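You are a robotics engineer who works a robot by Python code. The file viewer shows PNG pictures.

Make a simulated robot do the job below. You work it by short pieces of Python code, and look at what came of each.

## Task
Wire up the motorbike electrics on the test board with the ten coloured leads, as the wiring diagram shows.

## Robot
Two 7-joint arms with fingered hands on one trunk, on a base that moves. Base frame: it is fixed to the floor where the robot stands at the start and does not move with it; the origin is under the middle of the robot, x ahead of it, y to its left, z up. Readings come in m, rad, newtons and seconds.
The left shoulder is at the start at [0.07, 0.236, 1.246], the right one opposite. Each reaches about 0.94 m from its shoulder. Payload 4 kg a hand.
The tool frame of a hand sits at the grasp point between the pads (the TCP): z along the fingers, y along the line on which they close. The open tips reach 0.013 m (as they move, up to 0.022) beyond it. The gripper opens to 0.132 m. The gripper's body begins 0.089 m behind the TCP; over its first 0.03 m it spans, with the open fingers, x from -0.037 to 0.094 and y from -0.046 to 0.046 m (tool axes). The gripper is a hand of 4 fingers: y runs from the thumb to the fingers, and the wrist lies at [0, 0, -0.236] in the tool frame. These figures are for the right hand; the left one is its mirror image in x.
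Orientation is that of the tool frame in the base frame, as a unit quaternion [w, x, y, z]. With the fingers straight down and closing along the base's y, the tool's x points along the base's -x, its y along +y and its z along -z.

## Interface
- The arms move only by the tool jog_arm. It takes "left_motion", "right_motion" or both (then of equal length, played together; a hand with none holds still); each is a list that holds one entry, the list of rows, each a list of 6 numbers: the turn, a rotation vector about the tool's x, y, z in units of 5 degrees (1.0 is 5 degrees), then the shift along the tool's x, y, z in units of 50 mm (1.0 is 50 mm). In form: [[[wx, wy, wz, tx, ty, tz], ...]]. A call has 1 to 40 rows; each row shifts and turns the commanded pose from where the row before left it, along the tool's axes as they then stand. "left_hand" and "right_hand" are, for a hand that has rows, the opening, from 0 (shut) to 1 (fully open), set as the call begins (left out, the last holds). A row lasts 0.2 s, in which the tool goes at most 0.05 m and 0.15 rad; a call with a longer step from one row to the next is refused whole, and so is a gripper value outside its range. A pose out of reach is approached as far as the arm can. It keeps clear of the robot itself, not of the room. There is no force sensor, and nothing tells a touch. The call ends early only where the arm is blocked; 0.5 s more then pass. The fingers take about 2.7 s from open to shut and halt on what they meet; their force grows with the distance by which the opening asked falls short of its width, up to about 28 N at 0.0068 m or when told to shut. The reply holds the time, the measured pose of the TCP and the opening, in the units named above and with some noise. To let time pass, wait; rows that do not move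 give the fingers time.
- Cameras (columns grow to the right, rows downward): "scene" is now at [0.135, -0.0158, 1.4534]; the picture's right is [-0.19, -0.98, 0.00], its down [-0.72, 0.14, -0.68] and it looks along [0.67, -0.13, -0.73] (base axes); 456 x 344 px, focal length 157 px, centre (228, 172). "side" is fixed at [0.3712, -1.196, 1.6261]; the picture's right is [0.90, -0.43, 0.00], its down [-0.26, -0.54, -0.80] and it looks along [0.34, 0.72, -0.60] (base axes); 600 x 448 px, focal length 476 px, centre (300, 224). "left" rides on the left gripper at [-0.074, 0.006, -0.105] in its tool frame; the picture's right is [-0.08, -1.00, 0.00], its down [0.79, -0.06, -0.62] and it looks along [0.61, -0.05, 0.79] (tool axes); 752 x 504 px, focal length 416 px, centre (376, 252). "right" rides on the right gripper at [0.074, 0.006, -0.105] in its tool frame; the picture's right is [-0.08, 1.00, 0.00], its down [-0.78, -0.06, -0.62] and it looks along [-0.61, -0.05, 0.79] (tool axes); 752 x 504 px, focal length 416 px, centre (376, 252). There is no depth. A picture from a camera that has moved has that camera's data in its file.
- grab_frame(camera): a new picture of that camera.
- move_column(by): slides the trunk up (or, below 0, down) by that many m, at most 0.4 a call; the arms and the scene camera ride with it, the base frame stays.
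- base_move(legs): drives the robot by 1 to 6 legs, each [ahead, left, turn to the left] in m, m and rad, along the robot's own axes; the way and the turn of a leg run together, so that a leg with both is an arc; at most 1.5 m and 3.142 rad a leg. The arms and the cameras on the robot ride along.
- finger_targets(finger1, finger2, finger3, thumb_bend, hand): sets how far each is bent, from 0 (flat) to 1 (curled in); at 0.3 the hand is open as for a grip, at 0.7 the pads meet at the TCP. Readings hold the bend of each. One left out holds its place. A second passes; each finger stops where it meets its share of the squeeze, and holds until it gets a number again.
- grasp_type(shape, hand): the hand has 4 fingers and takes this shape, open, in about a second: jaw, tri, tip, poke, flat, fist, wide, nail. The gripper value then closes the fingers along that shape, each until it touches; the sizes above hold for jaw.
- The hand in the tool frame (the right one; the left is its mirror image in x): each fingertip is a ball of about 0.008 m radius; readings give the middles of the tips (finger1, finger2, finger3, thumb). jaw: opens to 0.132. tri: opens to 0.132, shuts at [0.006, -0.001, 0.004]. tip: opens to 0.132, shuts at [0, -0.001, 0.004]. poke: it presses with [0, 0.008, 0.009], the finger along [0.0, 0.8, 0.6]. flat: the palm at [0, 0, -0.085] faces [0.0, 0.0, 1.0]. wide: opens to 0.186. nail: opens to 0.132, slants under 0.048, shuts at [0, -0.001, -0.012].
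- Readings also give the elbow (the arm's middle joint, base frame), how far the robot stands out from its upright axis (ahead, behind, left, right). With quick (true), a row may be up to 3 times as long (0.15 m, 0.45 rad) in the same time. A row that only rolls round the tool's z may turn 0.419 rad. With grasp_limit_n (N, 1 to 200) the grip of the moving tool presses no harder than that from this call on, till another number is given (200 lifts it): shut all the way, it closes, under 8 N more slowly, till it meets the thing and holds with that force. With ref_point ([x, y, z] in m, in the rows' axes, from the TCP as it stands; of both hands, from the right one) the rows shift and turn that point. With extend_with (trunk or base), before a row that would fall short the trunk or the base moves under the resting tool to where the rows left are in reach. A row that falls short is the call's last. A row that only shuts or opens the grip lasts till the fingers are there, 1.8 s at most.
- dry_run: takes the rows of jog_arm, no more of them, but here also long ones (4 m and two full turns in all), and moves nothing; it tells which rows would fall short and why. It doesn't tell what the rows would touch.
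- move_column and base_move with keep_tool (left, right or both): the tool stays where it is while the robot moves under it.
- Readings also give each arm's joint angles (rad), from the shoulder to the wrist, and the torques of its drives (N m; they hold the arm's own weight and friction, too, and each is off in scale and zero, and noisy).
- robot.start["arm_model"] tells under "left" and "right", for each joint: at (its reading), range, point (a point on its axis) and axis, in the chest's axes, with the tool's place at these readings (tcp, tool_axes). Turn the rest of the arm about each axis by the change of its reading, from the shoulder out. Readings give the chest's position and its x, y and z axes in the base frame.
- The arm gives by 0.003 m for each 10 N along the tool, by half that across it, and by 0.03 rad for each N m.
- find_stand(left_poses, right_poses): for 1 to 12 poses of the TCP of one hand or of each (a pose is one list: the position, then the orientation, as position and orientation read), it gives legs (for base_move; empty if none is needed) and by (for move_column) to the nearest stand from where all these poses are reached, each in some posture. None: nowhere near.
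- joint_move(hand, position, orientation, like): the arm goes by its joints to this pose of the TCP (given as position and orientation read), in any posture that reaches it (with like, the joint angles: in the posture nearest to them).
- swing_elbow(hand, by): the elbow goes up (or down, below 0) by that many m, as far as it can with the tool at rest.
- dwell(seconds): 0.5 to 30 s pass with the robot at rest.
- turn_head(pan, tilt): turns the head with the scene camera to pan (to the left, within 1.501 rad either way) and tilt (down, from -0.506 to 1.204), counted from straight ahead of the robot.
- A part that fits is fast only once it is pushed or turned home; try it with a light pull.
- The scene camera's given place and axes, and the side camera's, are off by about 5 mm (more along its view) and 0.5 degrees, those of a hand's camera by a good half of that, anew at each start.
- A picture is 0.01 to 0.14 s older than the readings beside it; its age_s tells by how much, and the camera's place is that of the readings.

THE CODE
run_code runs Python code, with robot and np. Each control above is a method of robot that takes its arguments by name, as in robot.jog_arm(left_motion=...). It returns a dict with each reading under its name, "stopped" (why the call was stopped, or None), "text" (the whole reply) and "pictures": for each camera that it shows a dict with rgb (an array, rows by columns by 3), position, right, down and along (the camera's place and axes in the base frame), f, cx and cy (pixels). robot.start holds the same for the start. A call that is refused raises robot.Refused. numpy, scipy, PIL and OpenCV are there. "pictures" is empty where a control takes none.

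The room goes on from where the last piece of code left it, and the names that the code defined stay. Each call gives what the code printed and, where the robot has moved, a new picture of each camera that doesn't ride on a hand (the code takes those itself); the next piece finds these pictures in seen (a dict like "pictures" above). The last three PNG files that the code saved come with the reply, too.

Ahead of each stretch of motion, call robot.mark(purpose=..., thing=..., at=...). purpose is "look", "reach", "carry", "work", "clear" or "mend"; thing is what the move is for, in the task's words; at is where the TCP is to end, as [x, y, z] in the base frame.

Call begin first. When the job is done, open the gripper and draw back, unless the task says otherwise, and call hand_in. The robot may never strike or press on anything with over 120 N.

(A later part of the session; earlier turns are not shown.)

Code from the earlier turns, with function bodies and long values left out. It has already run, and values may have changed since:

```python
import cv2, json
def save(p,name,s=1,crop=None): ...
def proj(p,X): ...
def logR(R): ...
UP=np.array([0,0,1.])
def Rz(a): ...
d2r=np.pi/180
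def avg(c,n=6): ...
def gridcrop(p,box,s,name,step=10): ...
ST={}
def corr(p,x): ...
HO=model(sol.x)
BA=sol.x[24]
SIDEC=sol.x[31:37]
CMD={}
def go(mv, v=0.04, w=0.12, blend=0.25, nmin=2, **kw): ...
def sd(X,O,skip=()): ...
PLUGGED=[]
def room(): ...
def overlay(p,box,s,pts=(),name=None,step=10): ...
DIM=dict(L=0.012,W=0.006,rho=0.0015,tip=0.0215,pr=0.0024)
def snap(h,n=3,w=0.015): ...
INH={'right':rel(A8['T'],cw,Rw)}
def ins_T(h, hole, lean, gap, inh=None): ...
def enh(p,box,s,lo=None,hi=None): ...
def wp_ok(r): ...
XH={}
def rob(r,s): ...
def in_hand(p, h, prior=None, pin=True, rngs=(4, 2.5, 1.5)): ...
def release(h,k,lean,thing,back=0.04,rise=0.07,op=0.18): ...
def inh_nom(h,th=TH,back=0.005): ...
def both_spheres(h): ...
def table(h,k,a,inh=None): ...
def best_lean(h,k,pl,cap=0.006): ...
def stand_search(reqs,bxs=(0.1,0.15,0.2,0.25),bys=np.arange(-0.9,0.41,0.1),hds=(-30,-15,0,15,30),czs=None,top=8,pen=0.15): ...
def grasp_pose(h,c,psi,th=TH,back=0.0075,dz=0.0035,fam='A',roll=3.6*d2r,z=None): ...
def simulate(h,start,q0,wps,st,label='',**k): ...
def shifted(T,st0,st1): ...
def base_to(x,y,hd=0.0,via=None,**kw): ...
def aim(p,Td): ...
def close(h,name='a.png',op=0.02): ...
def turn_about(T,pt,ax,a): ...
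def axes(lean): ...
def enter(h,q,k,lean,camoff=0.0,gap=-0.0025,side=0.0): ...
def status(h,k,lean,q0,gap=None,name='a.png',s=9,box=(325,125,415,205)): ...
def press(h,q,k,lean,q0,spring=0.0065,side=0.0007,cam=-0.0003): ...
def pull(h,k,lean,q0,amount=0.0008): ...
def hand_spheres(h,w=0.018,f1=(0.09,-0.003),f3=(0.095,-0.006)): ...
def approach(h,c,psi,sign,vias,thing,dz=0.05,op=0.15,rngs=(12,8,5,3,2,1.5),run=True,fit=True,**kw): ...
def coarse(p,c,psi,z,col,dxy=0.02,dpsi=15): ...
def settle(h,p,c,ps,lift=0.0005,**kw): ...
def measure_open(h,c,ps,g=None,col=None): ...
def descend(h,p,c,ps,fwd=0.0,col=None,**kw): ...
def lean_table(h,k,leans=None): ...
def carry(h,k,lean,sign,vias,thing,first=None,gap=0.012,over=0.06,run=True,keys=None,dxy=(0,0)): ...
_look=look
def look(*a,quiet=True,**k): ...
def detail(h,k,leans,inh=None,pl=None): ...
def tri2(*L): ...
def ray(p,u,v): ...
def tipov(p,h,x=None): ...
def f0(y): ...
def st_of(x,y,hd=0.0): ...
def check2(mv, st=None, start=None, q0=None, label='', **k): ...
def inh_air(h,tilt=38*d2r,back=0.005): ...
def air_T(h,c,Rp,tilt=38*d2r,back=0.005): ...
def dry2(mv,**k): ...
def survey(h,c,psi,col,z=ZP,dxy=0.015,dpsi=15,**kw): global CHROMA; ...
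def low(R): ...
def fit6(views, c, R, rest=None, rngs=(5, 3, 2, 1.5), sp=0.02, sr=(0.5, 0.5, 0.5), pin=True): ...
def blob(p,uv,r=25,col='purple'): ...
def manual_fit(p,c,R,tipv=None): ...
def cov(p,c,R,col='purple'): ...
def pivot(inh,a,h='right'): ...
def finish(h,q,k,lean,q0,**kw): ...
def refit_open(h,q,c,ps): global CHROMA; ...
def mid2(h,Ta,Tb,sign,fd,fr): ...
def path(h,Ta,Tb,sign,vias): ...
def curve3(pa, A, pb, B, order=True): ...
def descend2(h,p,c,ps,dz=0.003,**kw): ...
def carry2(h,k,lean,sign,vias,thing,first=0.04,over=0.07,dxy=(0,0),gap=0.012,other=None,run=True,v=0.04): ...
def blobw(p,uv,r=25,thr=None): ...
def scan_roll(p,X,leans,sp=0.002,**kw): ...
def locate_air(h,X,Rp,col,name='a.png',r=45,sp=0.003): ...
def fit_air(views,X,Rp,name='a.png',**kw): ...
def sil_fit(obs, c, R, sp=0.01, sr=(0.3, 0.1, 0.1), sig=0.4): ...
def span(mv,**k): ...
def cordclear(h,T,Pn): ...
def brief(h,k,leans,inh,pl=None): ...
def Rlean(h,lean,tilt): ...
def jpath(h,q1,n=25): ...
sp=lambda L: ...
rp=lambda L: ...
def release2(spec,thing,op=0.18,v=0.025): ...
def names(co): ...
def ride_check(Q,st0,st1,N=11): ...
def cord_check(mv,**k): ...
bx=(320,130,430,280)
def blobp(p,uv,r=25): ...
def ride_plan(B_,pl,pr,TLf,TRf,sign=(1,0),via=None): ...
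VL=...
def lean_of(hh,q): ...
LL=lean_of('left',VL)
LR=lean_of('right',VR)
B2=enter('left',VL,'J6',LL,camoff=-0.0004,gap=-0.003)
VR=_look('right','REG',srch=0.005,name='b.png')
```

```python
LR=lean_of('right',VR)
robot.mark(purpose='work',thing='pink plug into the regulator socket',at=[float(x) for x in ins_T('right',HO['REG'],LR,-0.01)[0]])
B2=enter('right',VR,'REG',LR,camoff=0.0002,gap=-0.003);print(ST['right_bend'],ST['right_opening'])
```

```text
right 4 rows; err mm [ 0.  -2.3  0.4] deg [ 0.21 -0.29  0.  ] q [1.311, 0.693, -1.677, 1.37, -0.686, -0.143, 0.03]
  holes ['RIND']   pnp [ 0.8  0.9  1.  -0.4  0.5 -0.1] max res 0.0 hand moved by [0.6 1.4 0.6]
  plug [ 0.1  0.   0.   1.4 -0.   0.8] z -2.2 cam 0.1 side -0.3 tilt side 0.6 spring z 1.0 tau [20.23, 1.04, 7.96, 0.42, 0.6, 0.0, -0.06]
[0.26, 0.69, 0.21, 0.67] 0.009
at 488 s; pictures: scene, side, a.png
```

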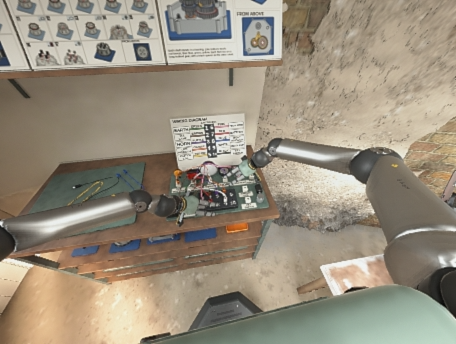

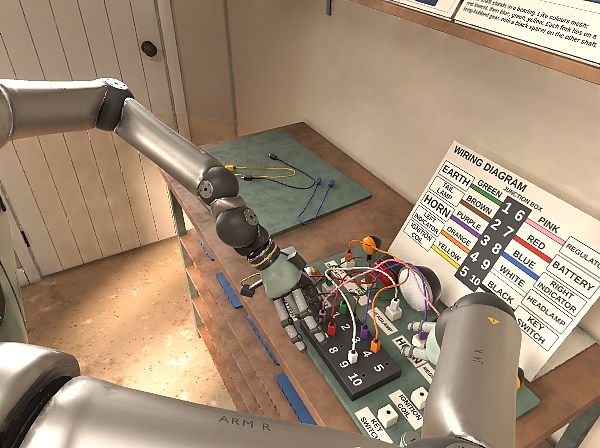

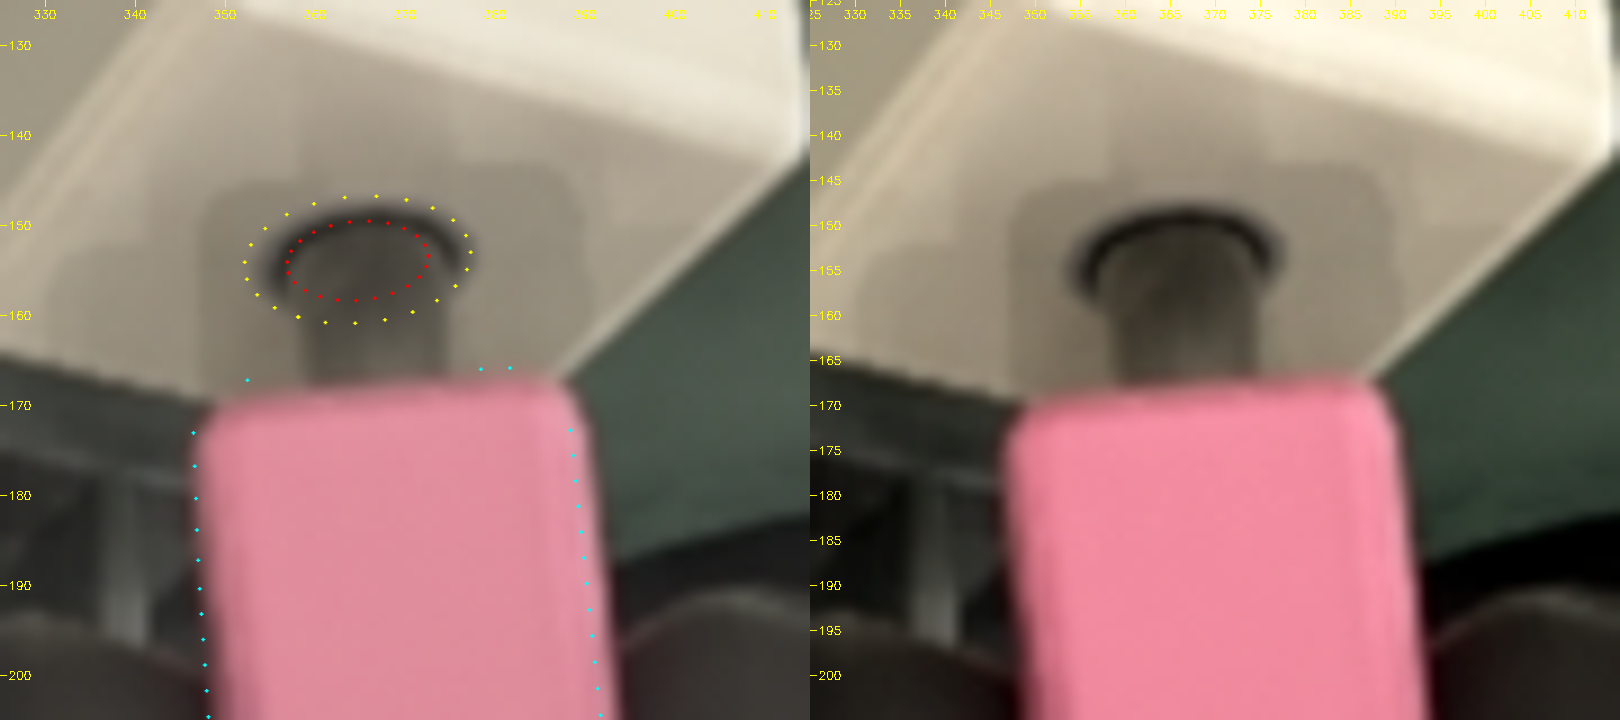

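```python
B3=finish('right',B2,'REG',LR,VR,side=0.0003,spring=0.007,cam=0);print(ST['right_bend'],ST['right_opening'])
```

```text
right 7 rows; err mm [ 1.  -0.5 12.2] deg [ 0.64 -0.42 -0.  ] q [1.299, 0.682, -1.674, 1.344, -0.672, -0.131, 0.017]
  holes ['RIND']   pnp [ 0.3  0.5  0.4 -0.2  0.2 -0.1] max res 0.0 hand moved by [0.3 0.5 0.4]
  plug [ 0.9 -0.3 -0.   3.5  0.   1. ] z -6.5 cam -1.3 side -0.9 tilt side 0.5 spring z 12.4 tau [10.45, 0.31, 1.31, -0.37, -1.4, -0.07, -0.06]
NOT SURE IT IS HOME
[0.26, 0.69, 0.27, 0.67] 0.0093
at 489 s; pictures: scene, side, a.png
```

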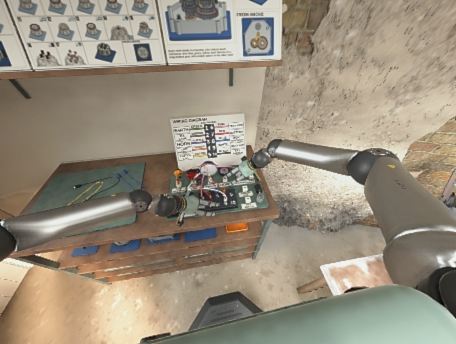

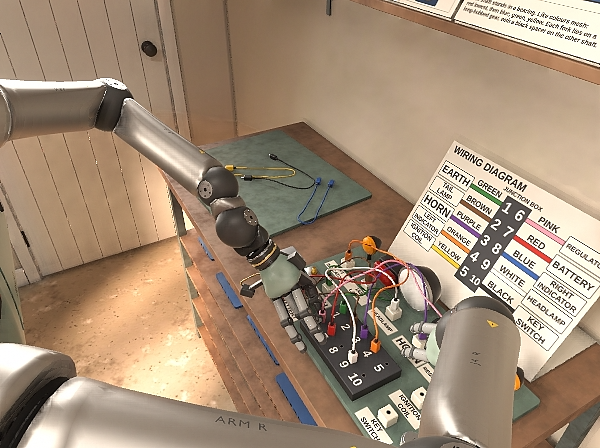

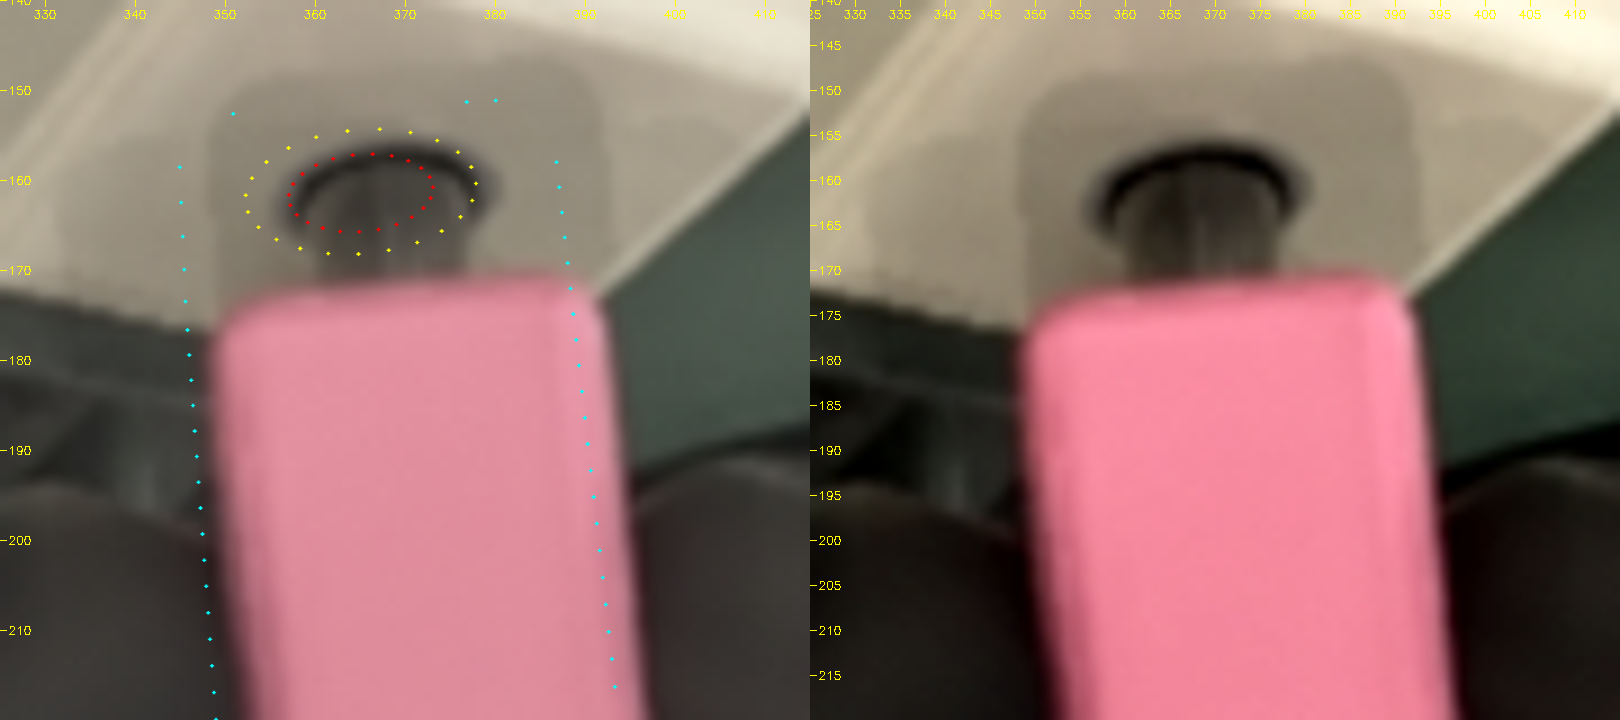

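```python
Q1=snap('right',5);save(np.hstack([enh(VR,bx,6),enh(Q1,bx,6)]),'a.png');save(Q1,'b.png',1.6)
print(ST['right_fingertips'],ST['right_joint torques'])
hv,sv=axes(LR)
for q_ in (VR,B2,B3):
    d=q_['T'][0]-q_['cmd'][0];print('err cam %.1f side %.1f z %.1f'%(d@hv*1e3,d@sv*1e3,d[2]*1e3),np.round(logR(q_['T'][1]@q_['cmd'][1].T)@np.c_[hv,sv,UP]/d2r,2),'abs cam/side/z',np.round((q_['T'][0]-HO['REG'])@np.c_[hv,sv,UP]*1e3,1))
S=hand_spheres('right',0.012,(0.078,0.004),(0.078,0.004));Xs=np.c_[S[:,:3]@Q1['T'][1].T+Q1['T'][0],S[:,3]];O=room()
print(sorted([(sd(Xs,{k:O[k]})[0],k) for k in O])[:6])
```

```text
[[0.0232, 0.0784, 0.0033], [0.0008, 0.0108, 0.0037], [-0.0228, 0.0775, 0.0038], [0.0, -0.0121, 0.0018]] [10.45, 0.31, 1.31, -0.37, -1.4, -0.07, -0.06]
err cam -0.0 side 1.8 z 0.0 [-0.2   0.14  0.17] abs cam/side/z [-1.2  1.4 41.7]
err cam 0.0 side 1.2 z 1.0 [-0.02  0.4   0.16] abs cam/side/z [-0.9 -0.8 25.6]
err cam -1.3 side 0.9 z 12.5 [-0.36  0.68  0.05] abs cam/side/z [-2.2 -0.9 22. ]
[(np.float64(0.0086), 'sREG'), (np.float64(0.0123), 'pHORN'), (np.float64(0.0131), 'rHORN'), (np.float64(0.0161), 'jbox'), (np.float64(0.0174), 'reg'), (np.float64(0.0228), 'board')]
at 489 s; pictures: a.png, b.png
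```

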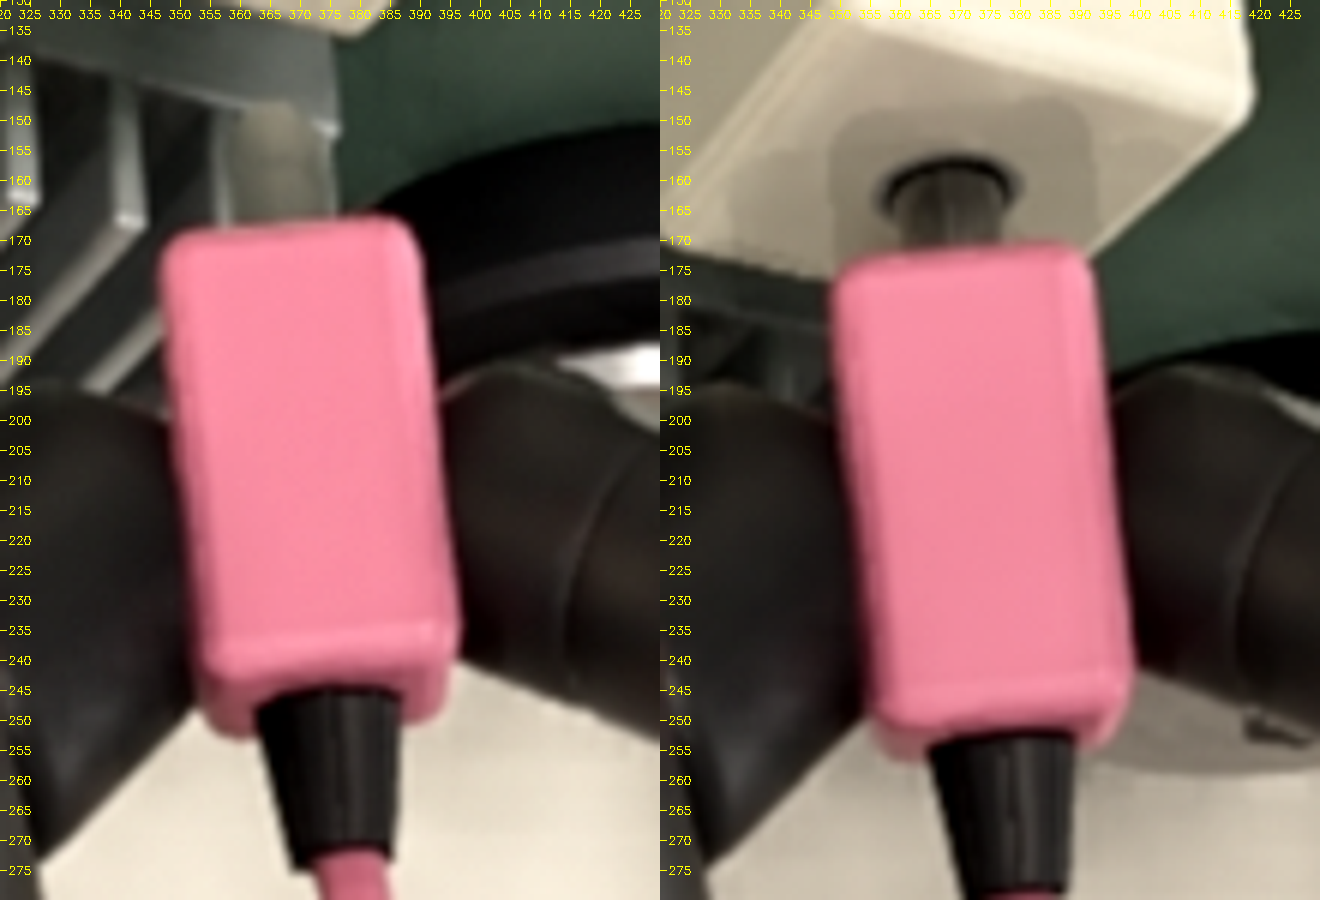

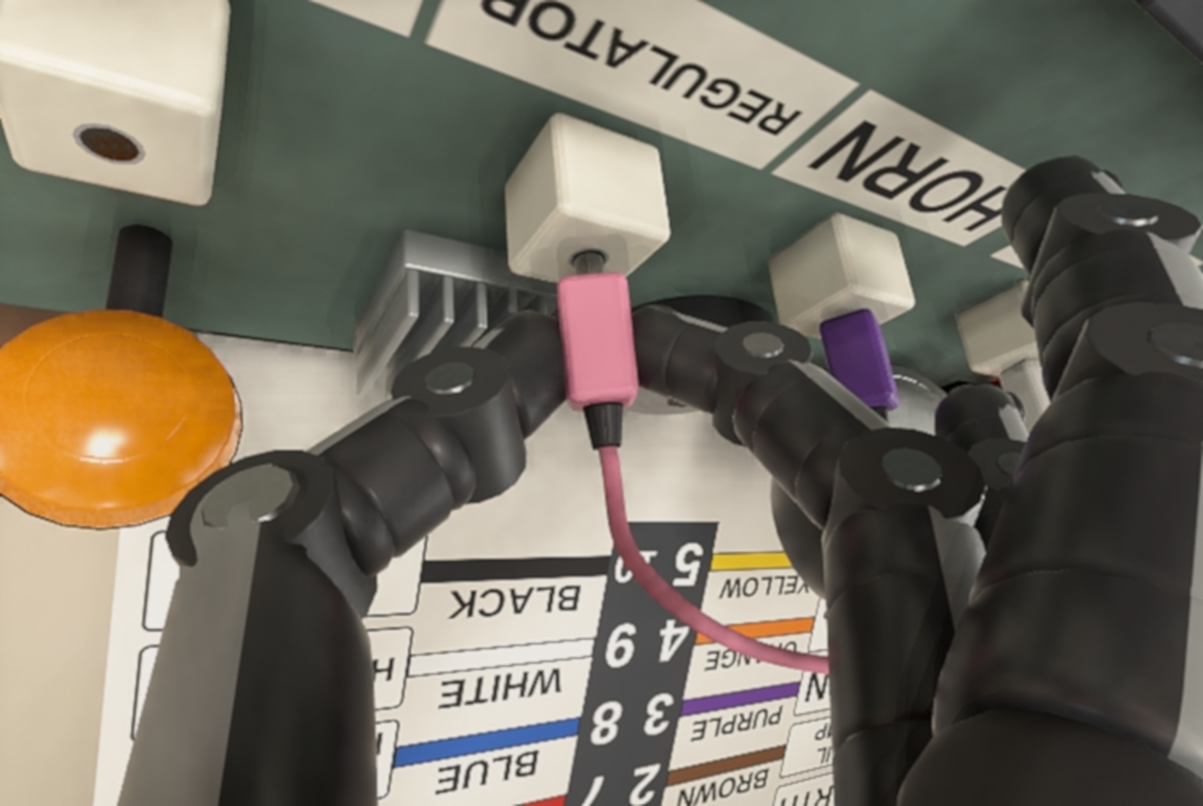

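```python
robot.mark(purpose='mend',thing='pink plug wedged aslant in the regulator socket',at=[float(x) for x in Q1['T'][0]])
T=CMD['right'];go({'right':[(T[0]+[0,0,0.0095]+0.0018*hv,T[1])]},v=0.004)
Q2=look('right','REG',[j for j in HO if j!='REG'],pin=False,name=None)
d=Q2['T'][0]-Q2['cmd'][0];print('err cam %.1f side %.1f z %.1f'%(d@hv*1e3,d@sv*1e3,d[2]*1e3),'abs',np.round((Q2['T'][0]-HO['REG'])@np.c_[hv,sv,UP]*1e3,1),ST['right_joint torques'])
save(np.hstack([enh(VR,bx,6),enh(Q2,bx,6)]),'a.png')
```

```text
right 4 rows; err mm [ 2.5 -1.   2.2] deg [ 0.42 -0.11 -0.03] q [1.304, 0.691, -1.672, 1.36, -0.684, -0.136, 0.024]
  holes ['RIND']   pnp [ 0.4  0.5  0.5 -0.3  0.3 -0.1] max res 0.0 hand moved by [0.3 0.7 0.4]
err cam -2.2 side 1.6 z 2.7 abs [-1.4 -0.1 21.7] [16.8, 2.36, 6.08, 0.75, -0.14, -0.06, 0.05]
at 490 s; pictures: scene, side, a.png
```

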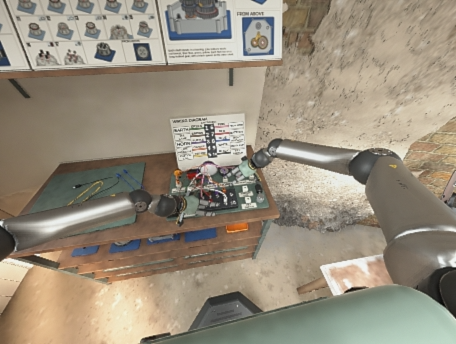

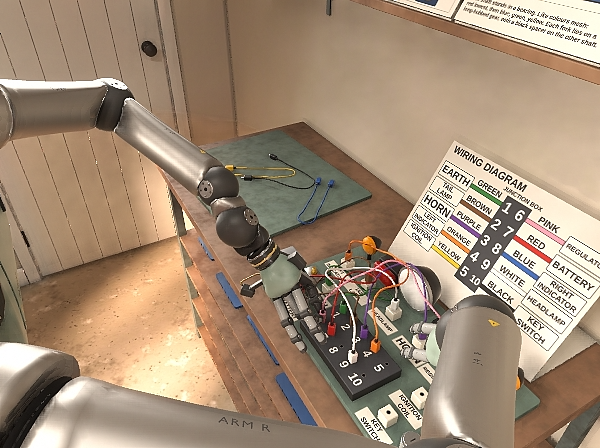

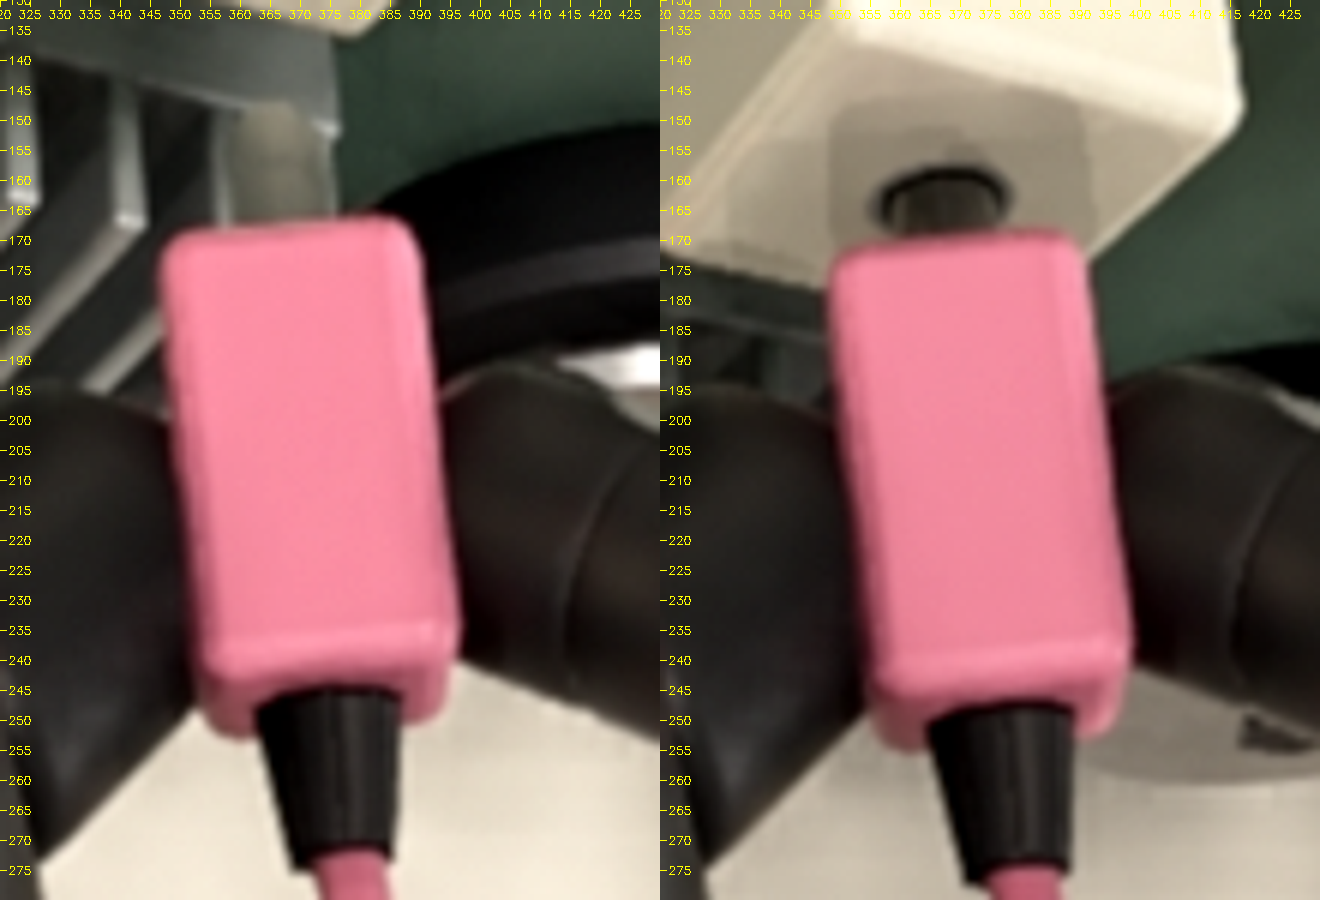

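```python
robot.mark(purpose='work',thing='pink plug into the regulator socket',at=[float(x) for x in ins_T('right',HO['REG'],LR,-0.01)[0]])
T=CMD['right'];go({'right':[(T[0]+[0,0,-0.002]+0.0012*hv,T[1]),(T[0]+[0,0,-0.0105]+0.0015*hv,T[1])]},v=0.003)
Q3=look('right','REG',[j for j in HO if j!='REG'],pin=False,name=None)
d=Q3['T'][0]-Q3['cmd'][0];print('err cam %.1f side %.1f z %.1f'%(d@hv*1e3,d@sv*1e3,d[2]*1e3),'abs',np.round((Q3['T'][0]-HO['REG'])@np.c_[hv,sv,UP]*1e3,1),ST['right_joint torques'])
save(np.hstack([enh(Q2,bx,6),enh(Q3,bx,6)]),'a.png')
```

```text
right 6 rows; err mm [ 2.7 -0.3  7.5] deg [ 0.6  -0.54 -0.15] q [1.29, 0.691, -1.672, 1.354, -0.667, -0.14, 0.016]
  holes ['RIND']   pnp [ 0.2  0.9  0.4 -0.4  0.2 -0.2] max res 0.0 hand moved by [0.5 0.5 0.8]
err cam -2.7 side 1.6 z 8.4 abs [-0.4 -0.2 17. ] [12.37, 1.57, 3.08, 0.78, -1.14, 0.08, -0.03]
at 492 s; pictures: scene, side, a.png
```

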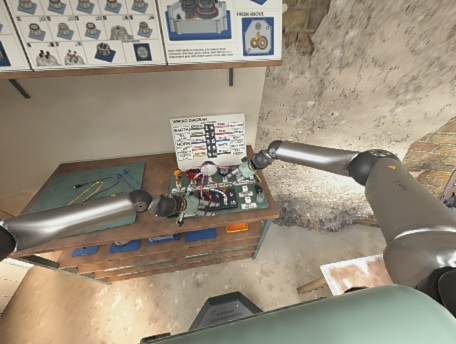

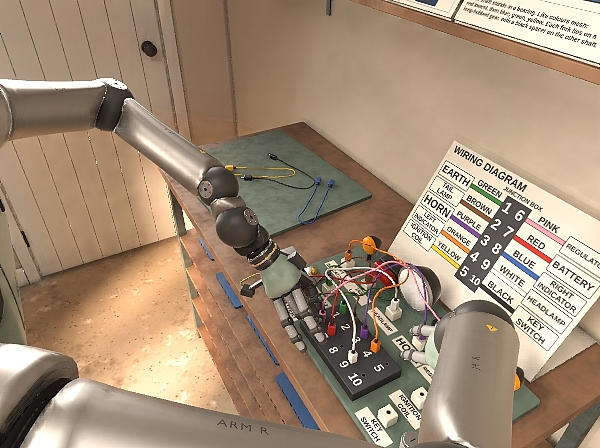

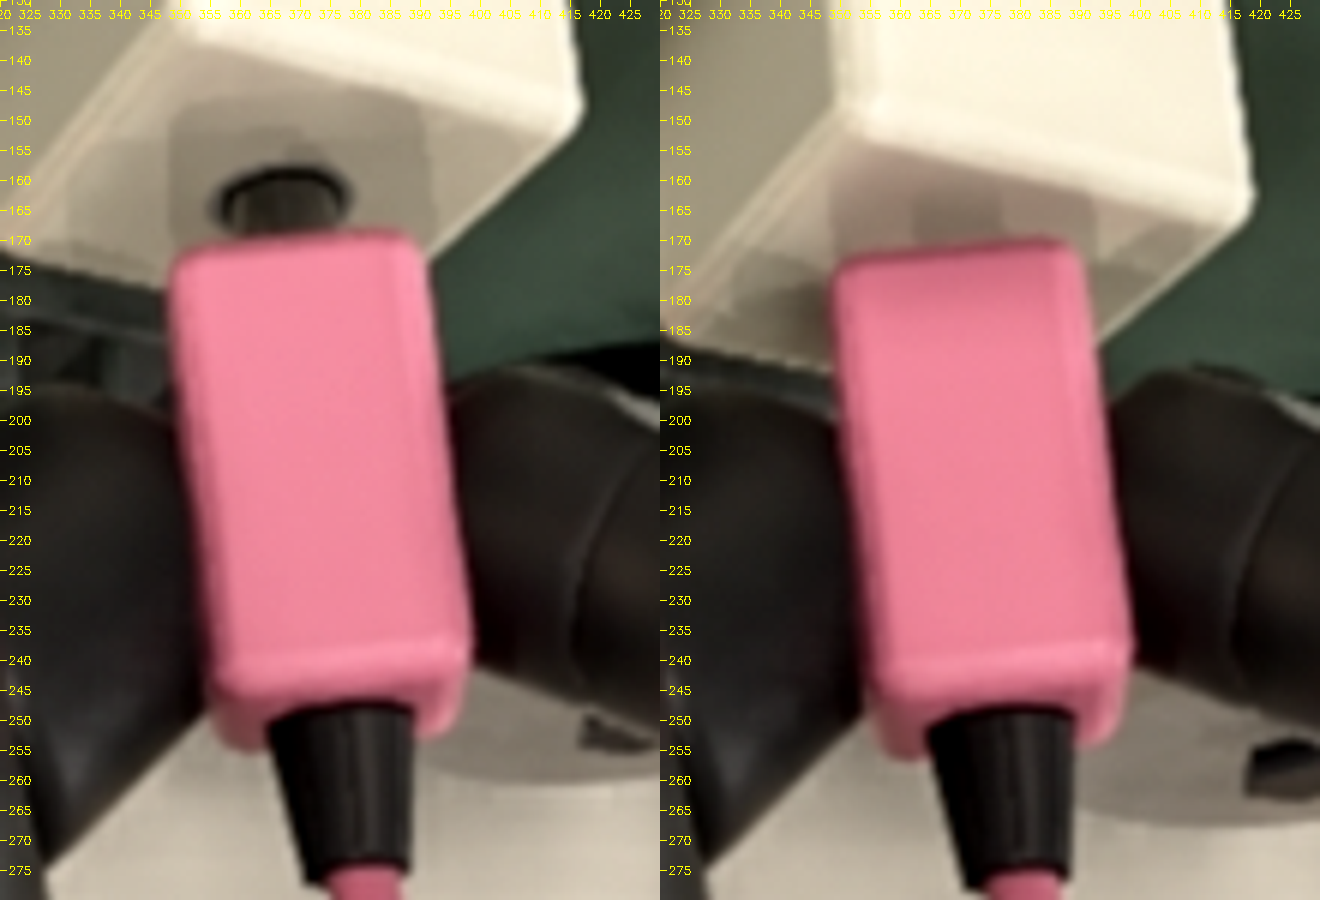

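```python
T=CMD['right'];go({'right':[(T[0]+[0,0,0.0106]-0.0012*hv,T[1])]},v=0.004)
Q4=look('right','REG',[j for j in HO if j!='REG'],pin=False,name=None)
d=Q4['T'][0]-Q4['cmd'][0];print('err cam %.1f side %.1f z %.1f'%(d@hv*1e3,d@sv*1e3,d[2]*1e3),'abs',np.round((Q4['T'][0]-HO['REG'])@np.c_[hv,sv,UP]*1e3,1),ST['right_joint torques'])
b2=(325,135,425,205);save(np.hstack([enh(Q3,b2,7),enh(Q4,b2,7)]),'a.png')
```

```text
right 4 rows; err mm [ 1.4 -0.4 -0.7] deg [0.32 0.09 0.1 ] q [1.297, 0.691, -1.67, 1.361, -0.684, -0.141, 0.021]
  holes ['RIND']   pnp [ 0.1 -0.4 -0.1  0.2 -0.   0.1] max res 0.0 hand moved by [-0.2 -0.1 -0.3]
err cam -0.4 side 1.1 z -1.0 abs [ 0.7 -0.6 18.1] [21.31, 1.43, 8.71, 0.86, 0.58, 0.22, -0.02]
at 493 s; pictures: scene, side, a.png
```

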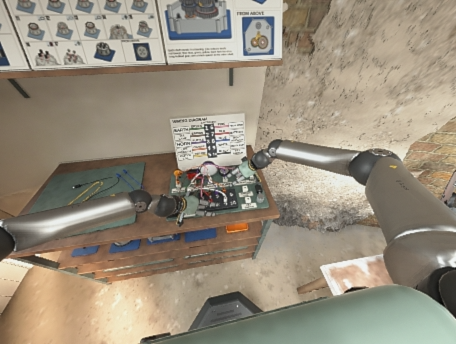

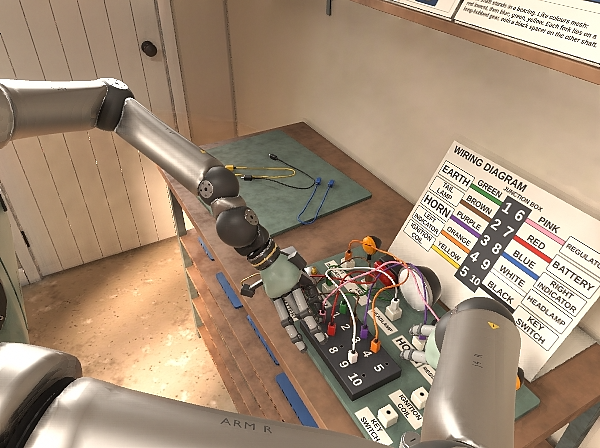

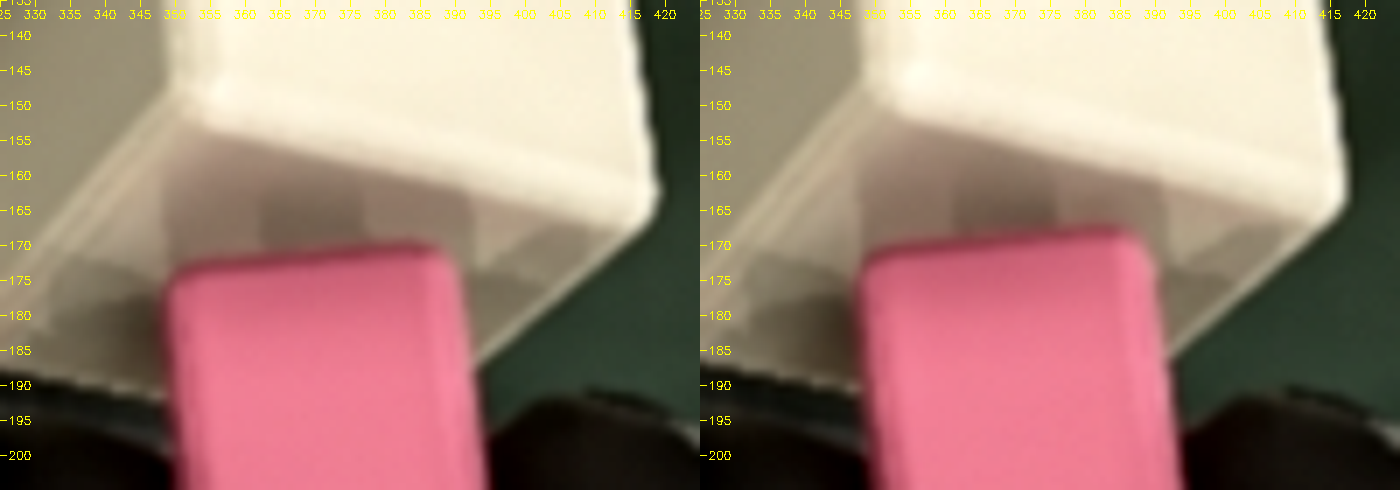

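```python
def seat_depth(q,k,lean,name='a.png',box=(315,125,430,210),s=9):
    # outline of the socket block and of a flush plug, after fitting the block's outline to the picture
    W_=0.012;rho=0.0015;Rb=Rz(BA);im=cv2.GaussianBlur(q['rgb'].astype(np.float32).mean(2),(0,0),0.6)
    hv,sv=axes(lean);out=[]
    C_=np.array([[a*(W_-rho),b*(W_-rho),-rho] for a in(-1,1) for b in(-1,1)])@Rb.T+HO[k]
    E_=[]
    for i,j in((0,1),(1,3),(3,2),(2,0)):
        for t in np.linspace(0,1,9):E_.append(C_[i]*(1-t)+C_[j]*t)
    E_=np.array(E_);pts=[]
    for X_ in E_:
        uv=proj(q,X_);r_=rho*q['f']/((X_-q['position'])@q['along']);pts+= [uv+r_*np.array([np.cos(a),np.sin(a)]) for a in np.linspace(0,2*np.pi,5)[:-1]]
    P_=np.array([HO[k]+(DIM['W']-rho)*(hv+t*sv)+[0,0,rho] for t in np.linspace(-1,1,7)]);uv=proj(q,P_);r_=rho*q['f']/((P_[3]-q['position'])@q['along'])
    a=np.linspace(0,2*np.pi,20);ring=proj(q,HO[k]+0.004*np.c_[np.cos(a),np.sin(a),0*a])
    return overlay(q,box,s,[(np.array(pts),(0,0,255)),(uv-[0,r_],(0,255,255)),(ring,(255,255,0))],name)
save(np.hstack([seat_depth(Q2,'REG',LR,None,s=7),seat_depth(Q4,'REG',LR,None,s=7)]),'a.png')
```

```text
at 493 s; pictures: a.png
```

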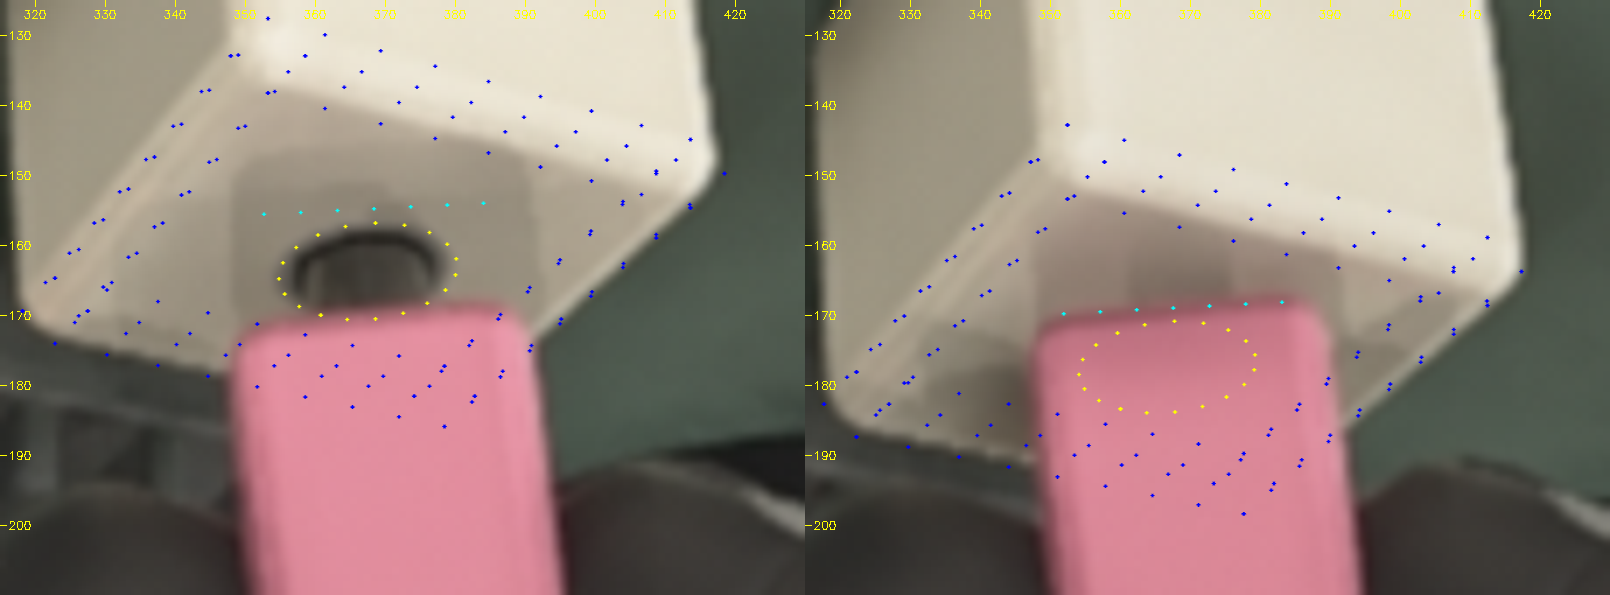

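```python
PLUGGED.append('REG')
release2({'left':(LL,0.055,0.075),'right':(LR,0.05,0.085)},'pink lead')
pL=snap('left');pR=snap('right');save(pL,'a.png',1.6);save(pR,'b.png',1.6)
S_=corr(avg('side',10),SIDEC);gridcrop(S_,(260,220,480,440),5,'c.png',10);SB=S_
```

```text
left 4 rows err 0.0000 margin 0.37 room 0.026 rJ6 @1 end 0.060 term q [ 1.27  0.91 -1.66  2.15 -0.64 -0.51  0.18]
 right 4 rows err 0.0000 margin 0.62 room 0.023 rREG @1 end 0.069 rREG q [ 1.41  0.88 -1.62  1.67 -0.85 -0.18  0.15]
   arm-arm 0.135 @0 end 0.160
left 6 rows; err mm [-0.8  0.   1.1] deg [ 0.06  0.22 -0.31] q [1.306, 0.909, -1.691, 2.157, -0.628, -0.506, 0.199]
right 6 rows; err mm [-1.1  0.2  1.7] deg [0.27 0.22 0.08] q [1.401, 0.883, -1.595, 1.67, -0.857, -0.182, 0.14]
at 496 s; pictures: scene, side, a.png, b.png, c.png
```

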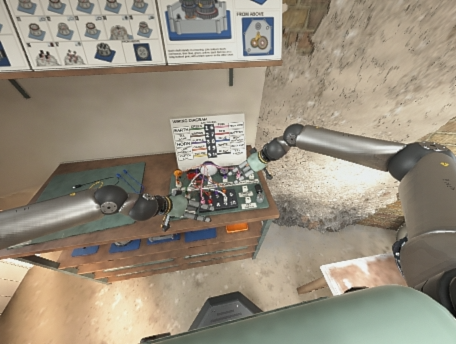

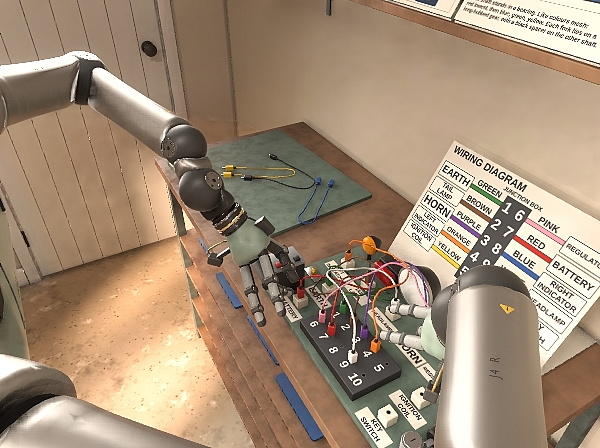

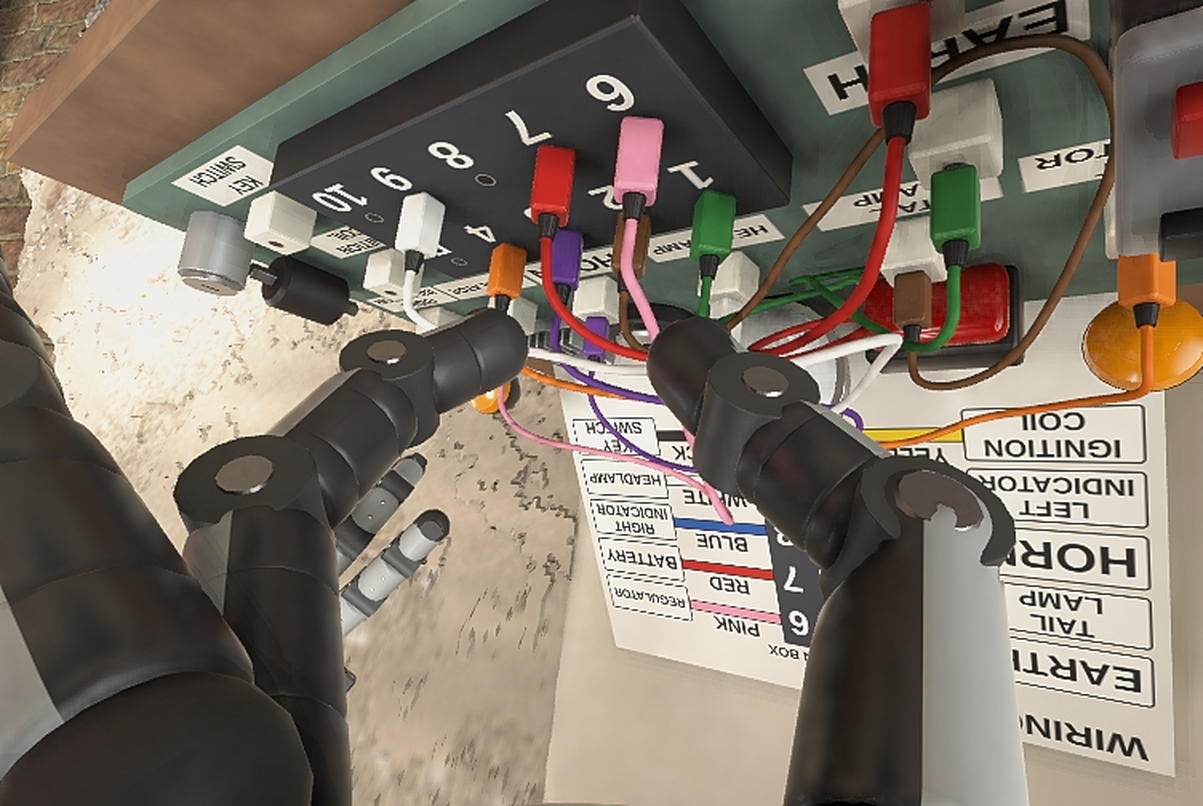

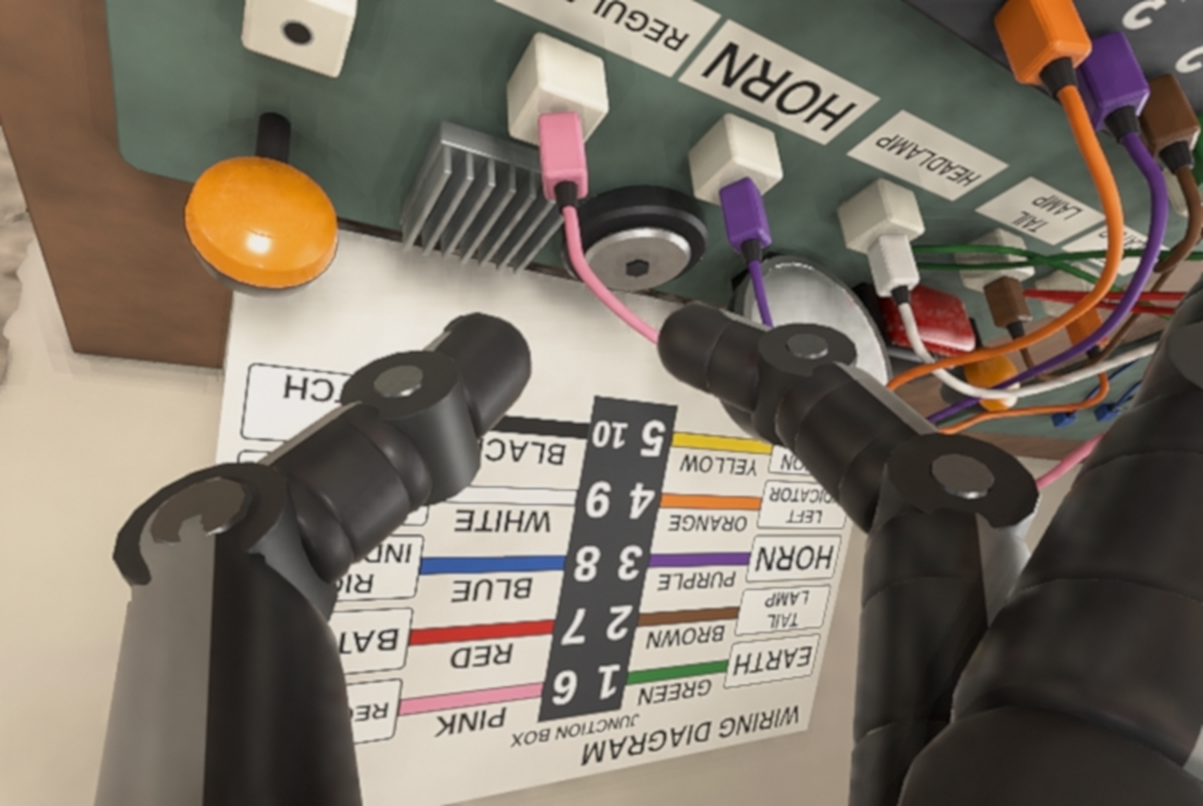

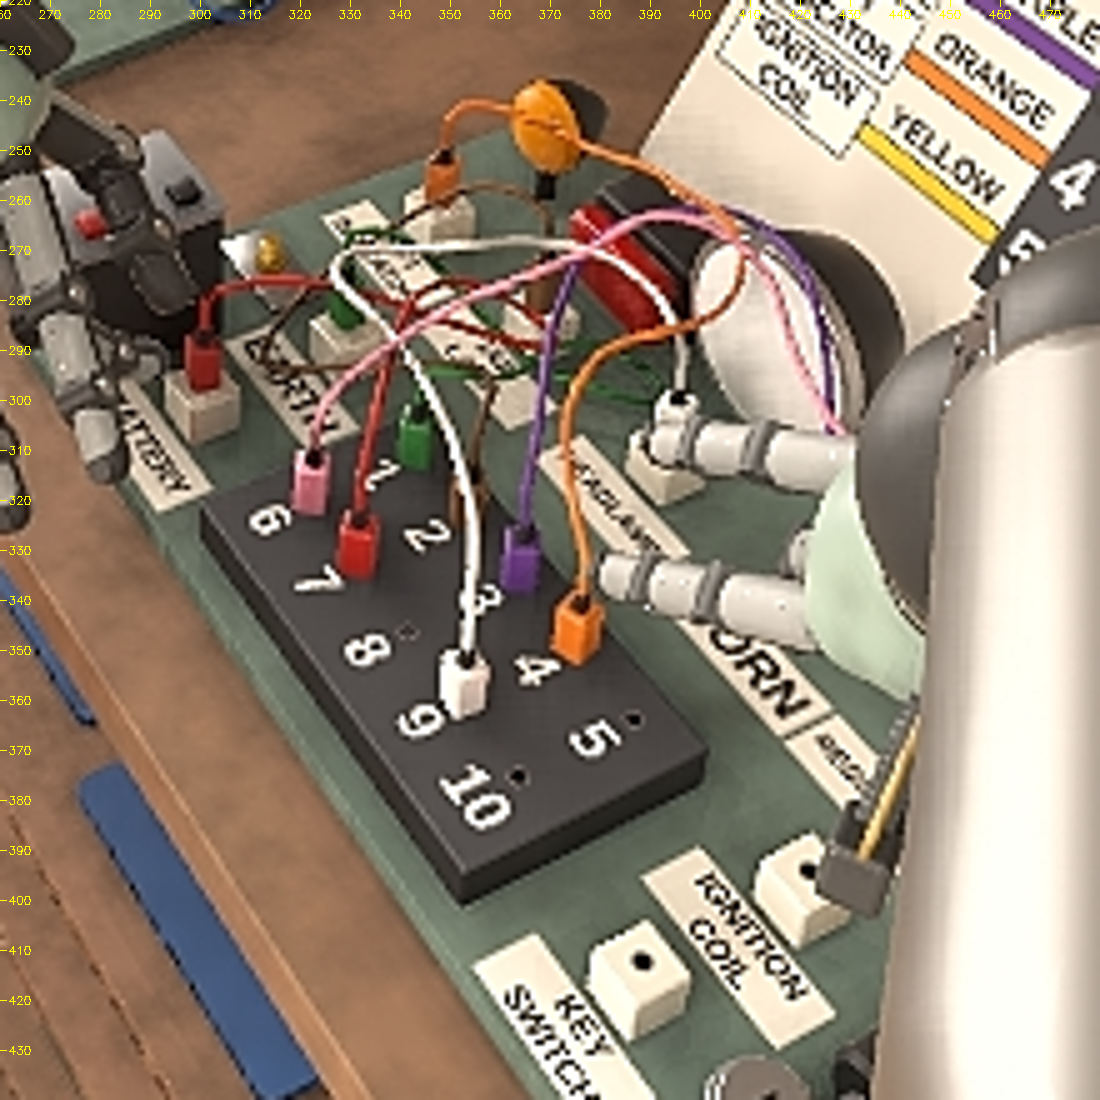

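```python
sp5=lambda L:[(260+u/5,220+v/5) for u,v in L]
Wt=curve3(pL,rp([(413,265),(410,300),(430,327),(530,353),(590,364),(645,370),(790,358),(850,345),(897,342),(870,380),(835,408)]),S_,sp5([(468,655),(472,560),(462,470),(430,385),(385,325),(338,275),(345,252),(420,245),(560,245),(640,285),(680,345),(682,400)]))
print();Rd=curve3(pL,rp([(548,235),(548,280),(580,330),(645,355),(900,140),(880,240),(850,305),(790,335)]),S_,sp5([(360,515),(370,440),(390,360),(410,295),(460,280),(530,310),(570,340),(530,347),(440,320),(330,283),(230,283),(203,335)]))
print();Pk=curve3(pL,rp([(632,215),(628,260),(650,330),(690,440),(728,520),(700,480),(600,450),(515,425),(502,395)]),S_,sp5([(315,455),(325,400),(400,335),(520,285),(620,230),(690,213),(760,260),(800,360),(838,430)]))
print();Or=curve3(pR,rp([(1070,90),(1105,180),(1110,260),(1070,320),(980,355),(895,382)]),S_,sp5([(583,600),(582,540),(568,450),(575,385),(620,340),(700,320),(742,270),(720,215),(640,170),(520,115),(465,105),(447,150)]))
```

```text
(258.125, 165.625) [[0.687, -0.744, 0.947]] 0.6
(256.25, 187.5) [[0.687, -0.743, 0.961]] 1.0
(268.75, 204.375) [[0.692, -0.734, 0.972]] 0.5
(331.25, 220.625) [[0.71, -0.696, 0.98]] 0.9
(368.75, 227.5) [[0.715, -0.672, 0.984]] 0.0
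(403.125, 231.25) [[0.718, -0.651, 0.986]] 0.8
(493.75, 223.75) [[0.716, -0.598, 0.985], [0.845, -0.643, 0.944]] 0.2
(531.25, 215.625) [[0.72, -0.582, 0.981], [0.853, -0.616, 0.936]] 0.4
(560.625, 213.75) [[0.728, -0.571, 0.978], [0.728, -0.571, 0.978], [0.85, -0.594, 0.937]] 0.1
(543.75, 237.5) [[0.755, -0.584, 0.982], [0.755, -0.584, 0.982], [0.825, -0.6, 0.962]] 0.1
(521.875, 255.0) [[0.76, -0.596, 0.99], [0.812, -0.611, 0.978]] 0.0

(342.5, 146.875) [[0.682, -0.671, 0.948]] 0.4
(342.5, 175.0) [[0.684, -0.67, 0.964]] 1.1
(362.5, 206.25) [[0.692, -0.661, 0.979]] 0.5
(403.125, 221.875) [[0.707, -0.644, 0.984], [0.65, -0.608, 1.004]] 0.5
(562.5, 87.5) [[0.671, -0.561, 0.95]] 0.5
(550.0, 150.0) [[0.75, -0.581, 0.934]] 0.5
(531.25, 190.625) [[0.809, -0.606, 0.933], [0.811, -0.606, 0.932], [0.736, -0.587, 0.962], [0.694, -0.576, 0.979]] 0.0
(493.75, 209.375) [[0.737, -0.606, 0.971], [0.798, -0.627, 0.949], [0.75, -0.611, 0.966], [0.75, -0.611, 0.966], [0.67, -0.583, 0.994], [0.67, -0.583, 0.994]] 0.0

(395.0, 134.375) [[0.681, -0.638, 0.948]] 0.3
(392.5, 162.5) [[0.682, -0.638, 0.962]] 0.1
(406.25, 206.25) [[0.696, -0.636, 0.98]] 0.5
(431.25, 275.0) [[0.745, -0.644, 1.005]] 0.2
(455.0, 325.0) [[0.813, -0.656, 1.029], [0.831, -0.663, 1.029], [0.833, -0.665, 1.028]] 0.2
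(437.5, 300.0) [[0.771, -0.651, 1.017]] 0.6
(375.0, 281.25) [[0.835, -0.746, 0.995]] 0.2
(321.875, 265.625) [[0.675, -0.667, 1.014]] 0.0
(313.75, 246.875) [[0.667, -0.667, 1.007]] 0.9

(668.75, 56.25) [[0.739, -0.738, 0.945]] 0.2
(690.625, 112.5) [[0.741, -0.727, 0.968]] 0.1
(693.75, 162.5) [[0.753, -0.7, 0.978]] 0.1
(668.75, 200.0) [[0.775, -0.676, 0.982]] 0.3
(612.5, 221.875) [[0.811, -0.662, 0.977]] 0.1
(559.375, 238.75) [[0.851, -0.655, 0.972], [0.904, -0.559, 0.937]] 0.1
at 496 s; pictures: none, as the robot has not moved
```

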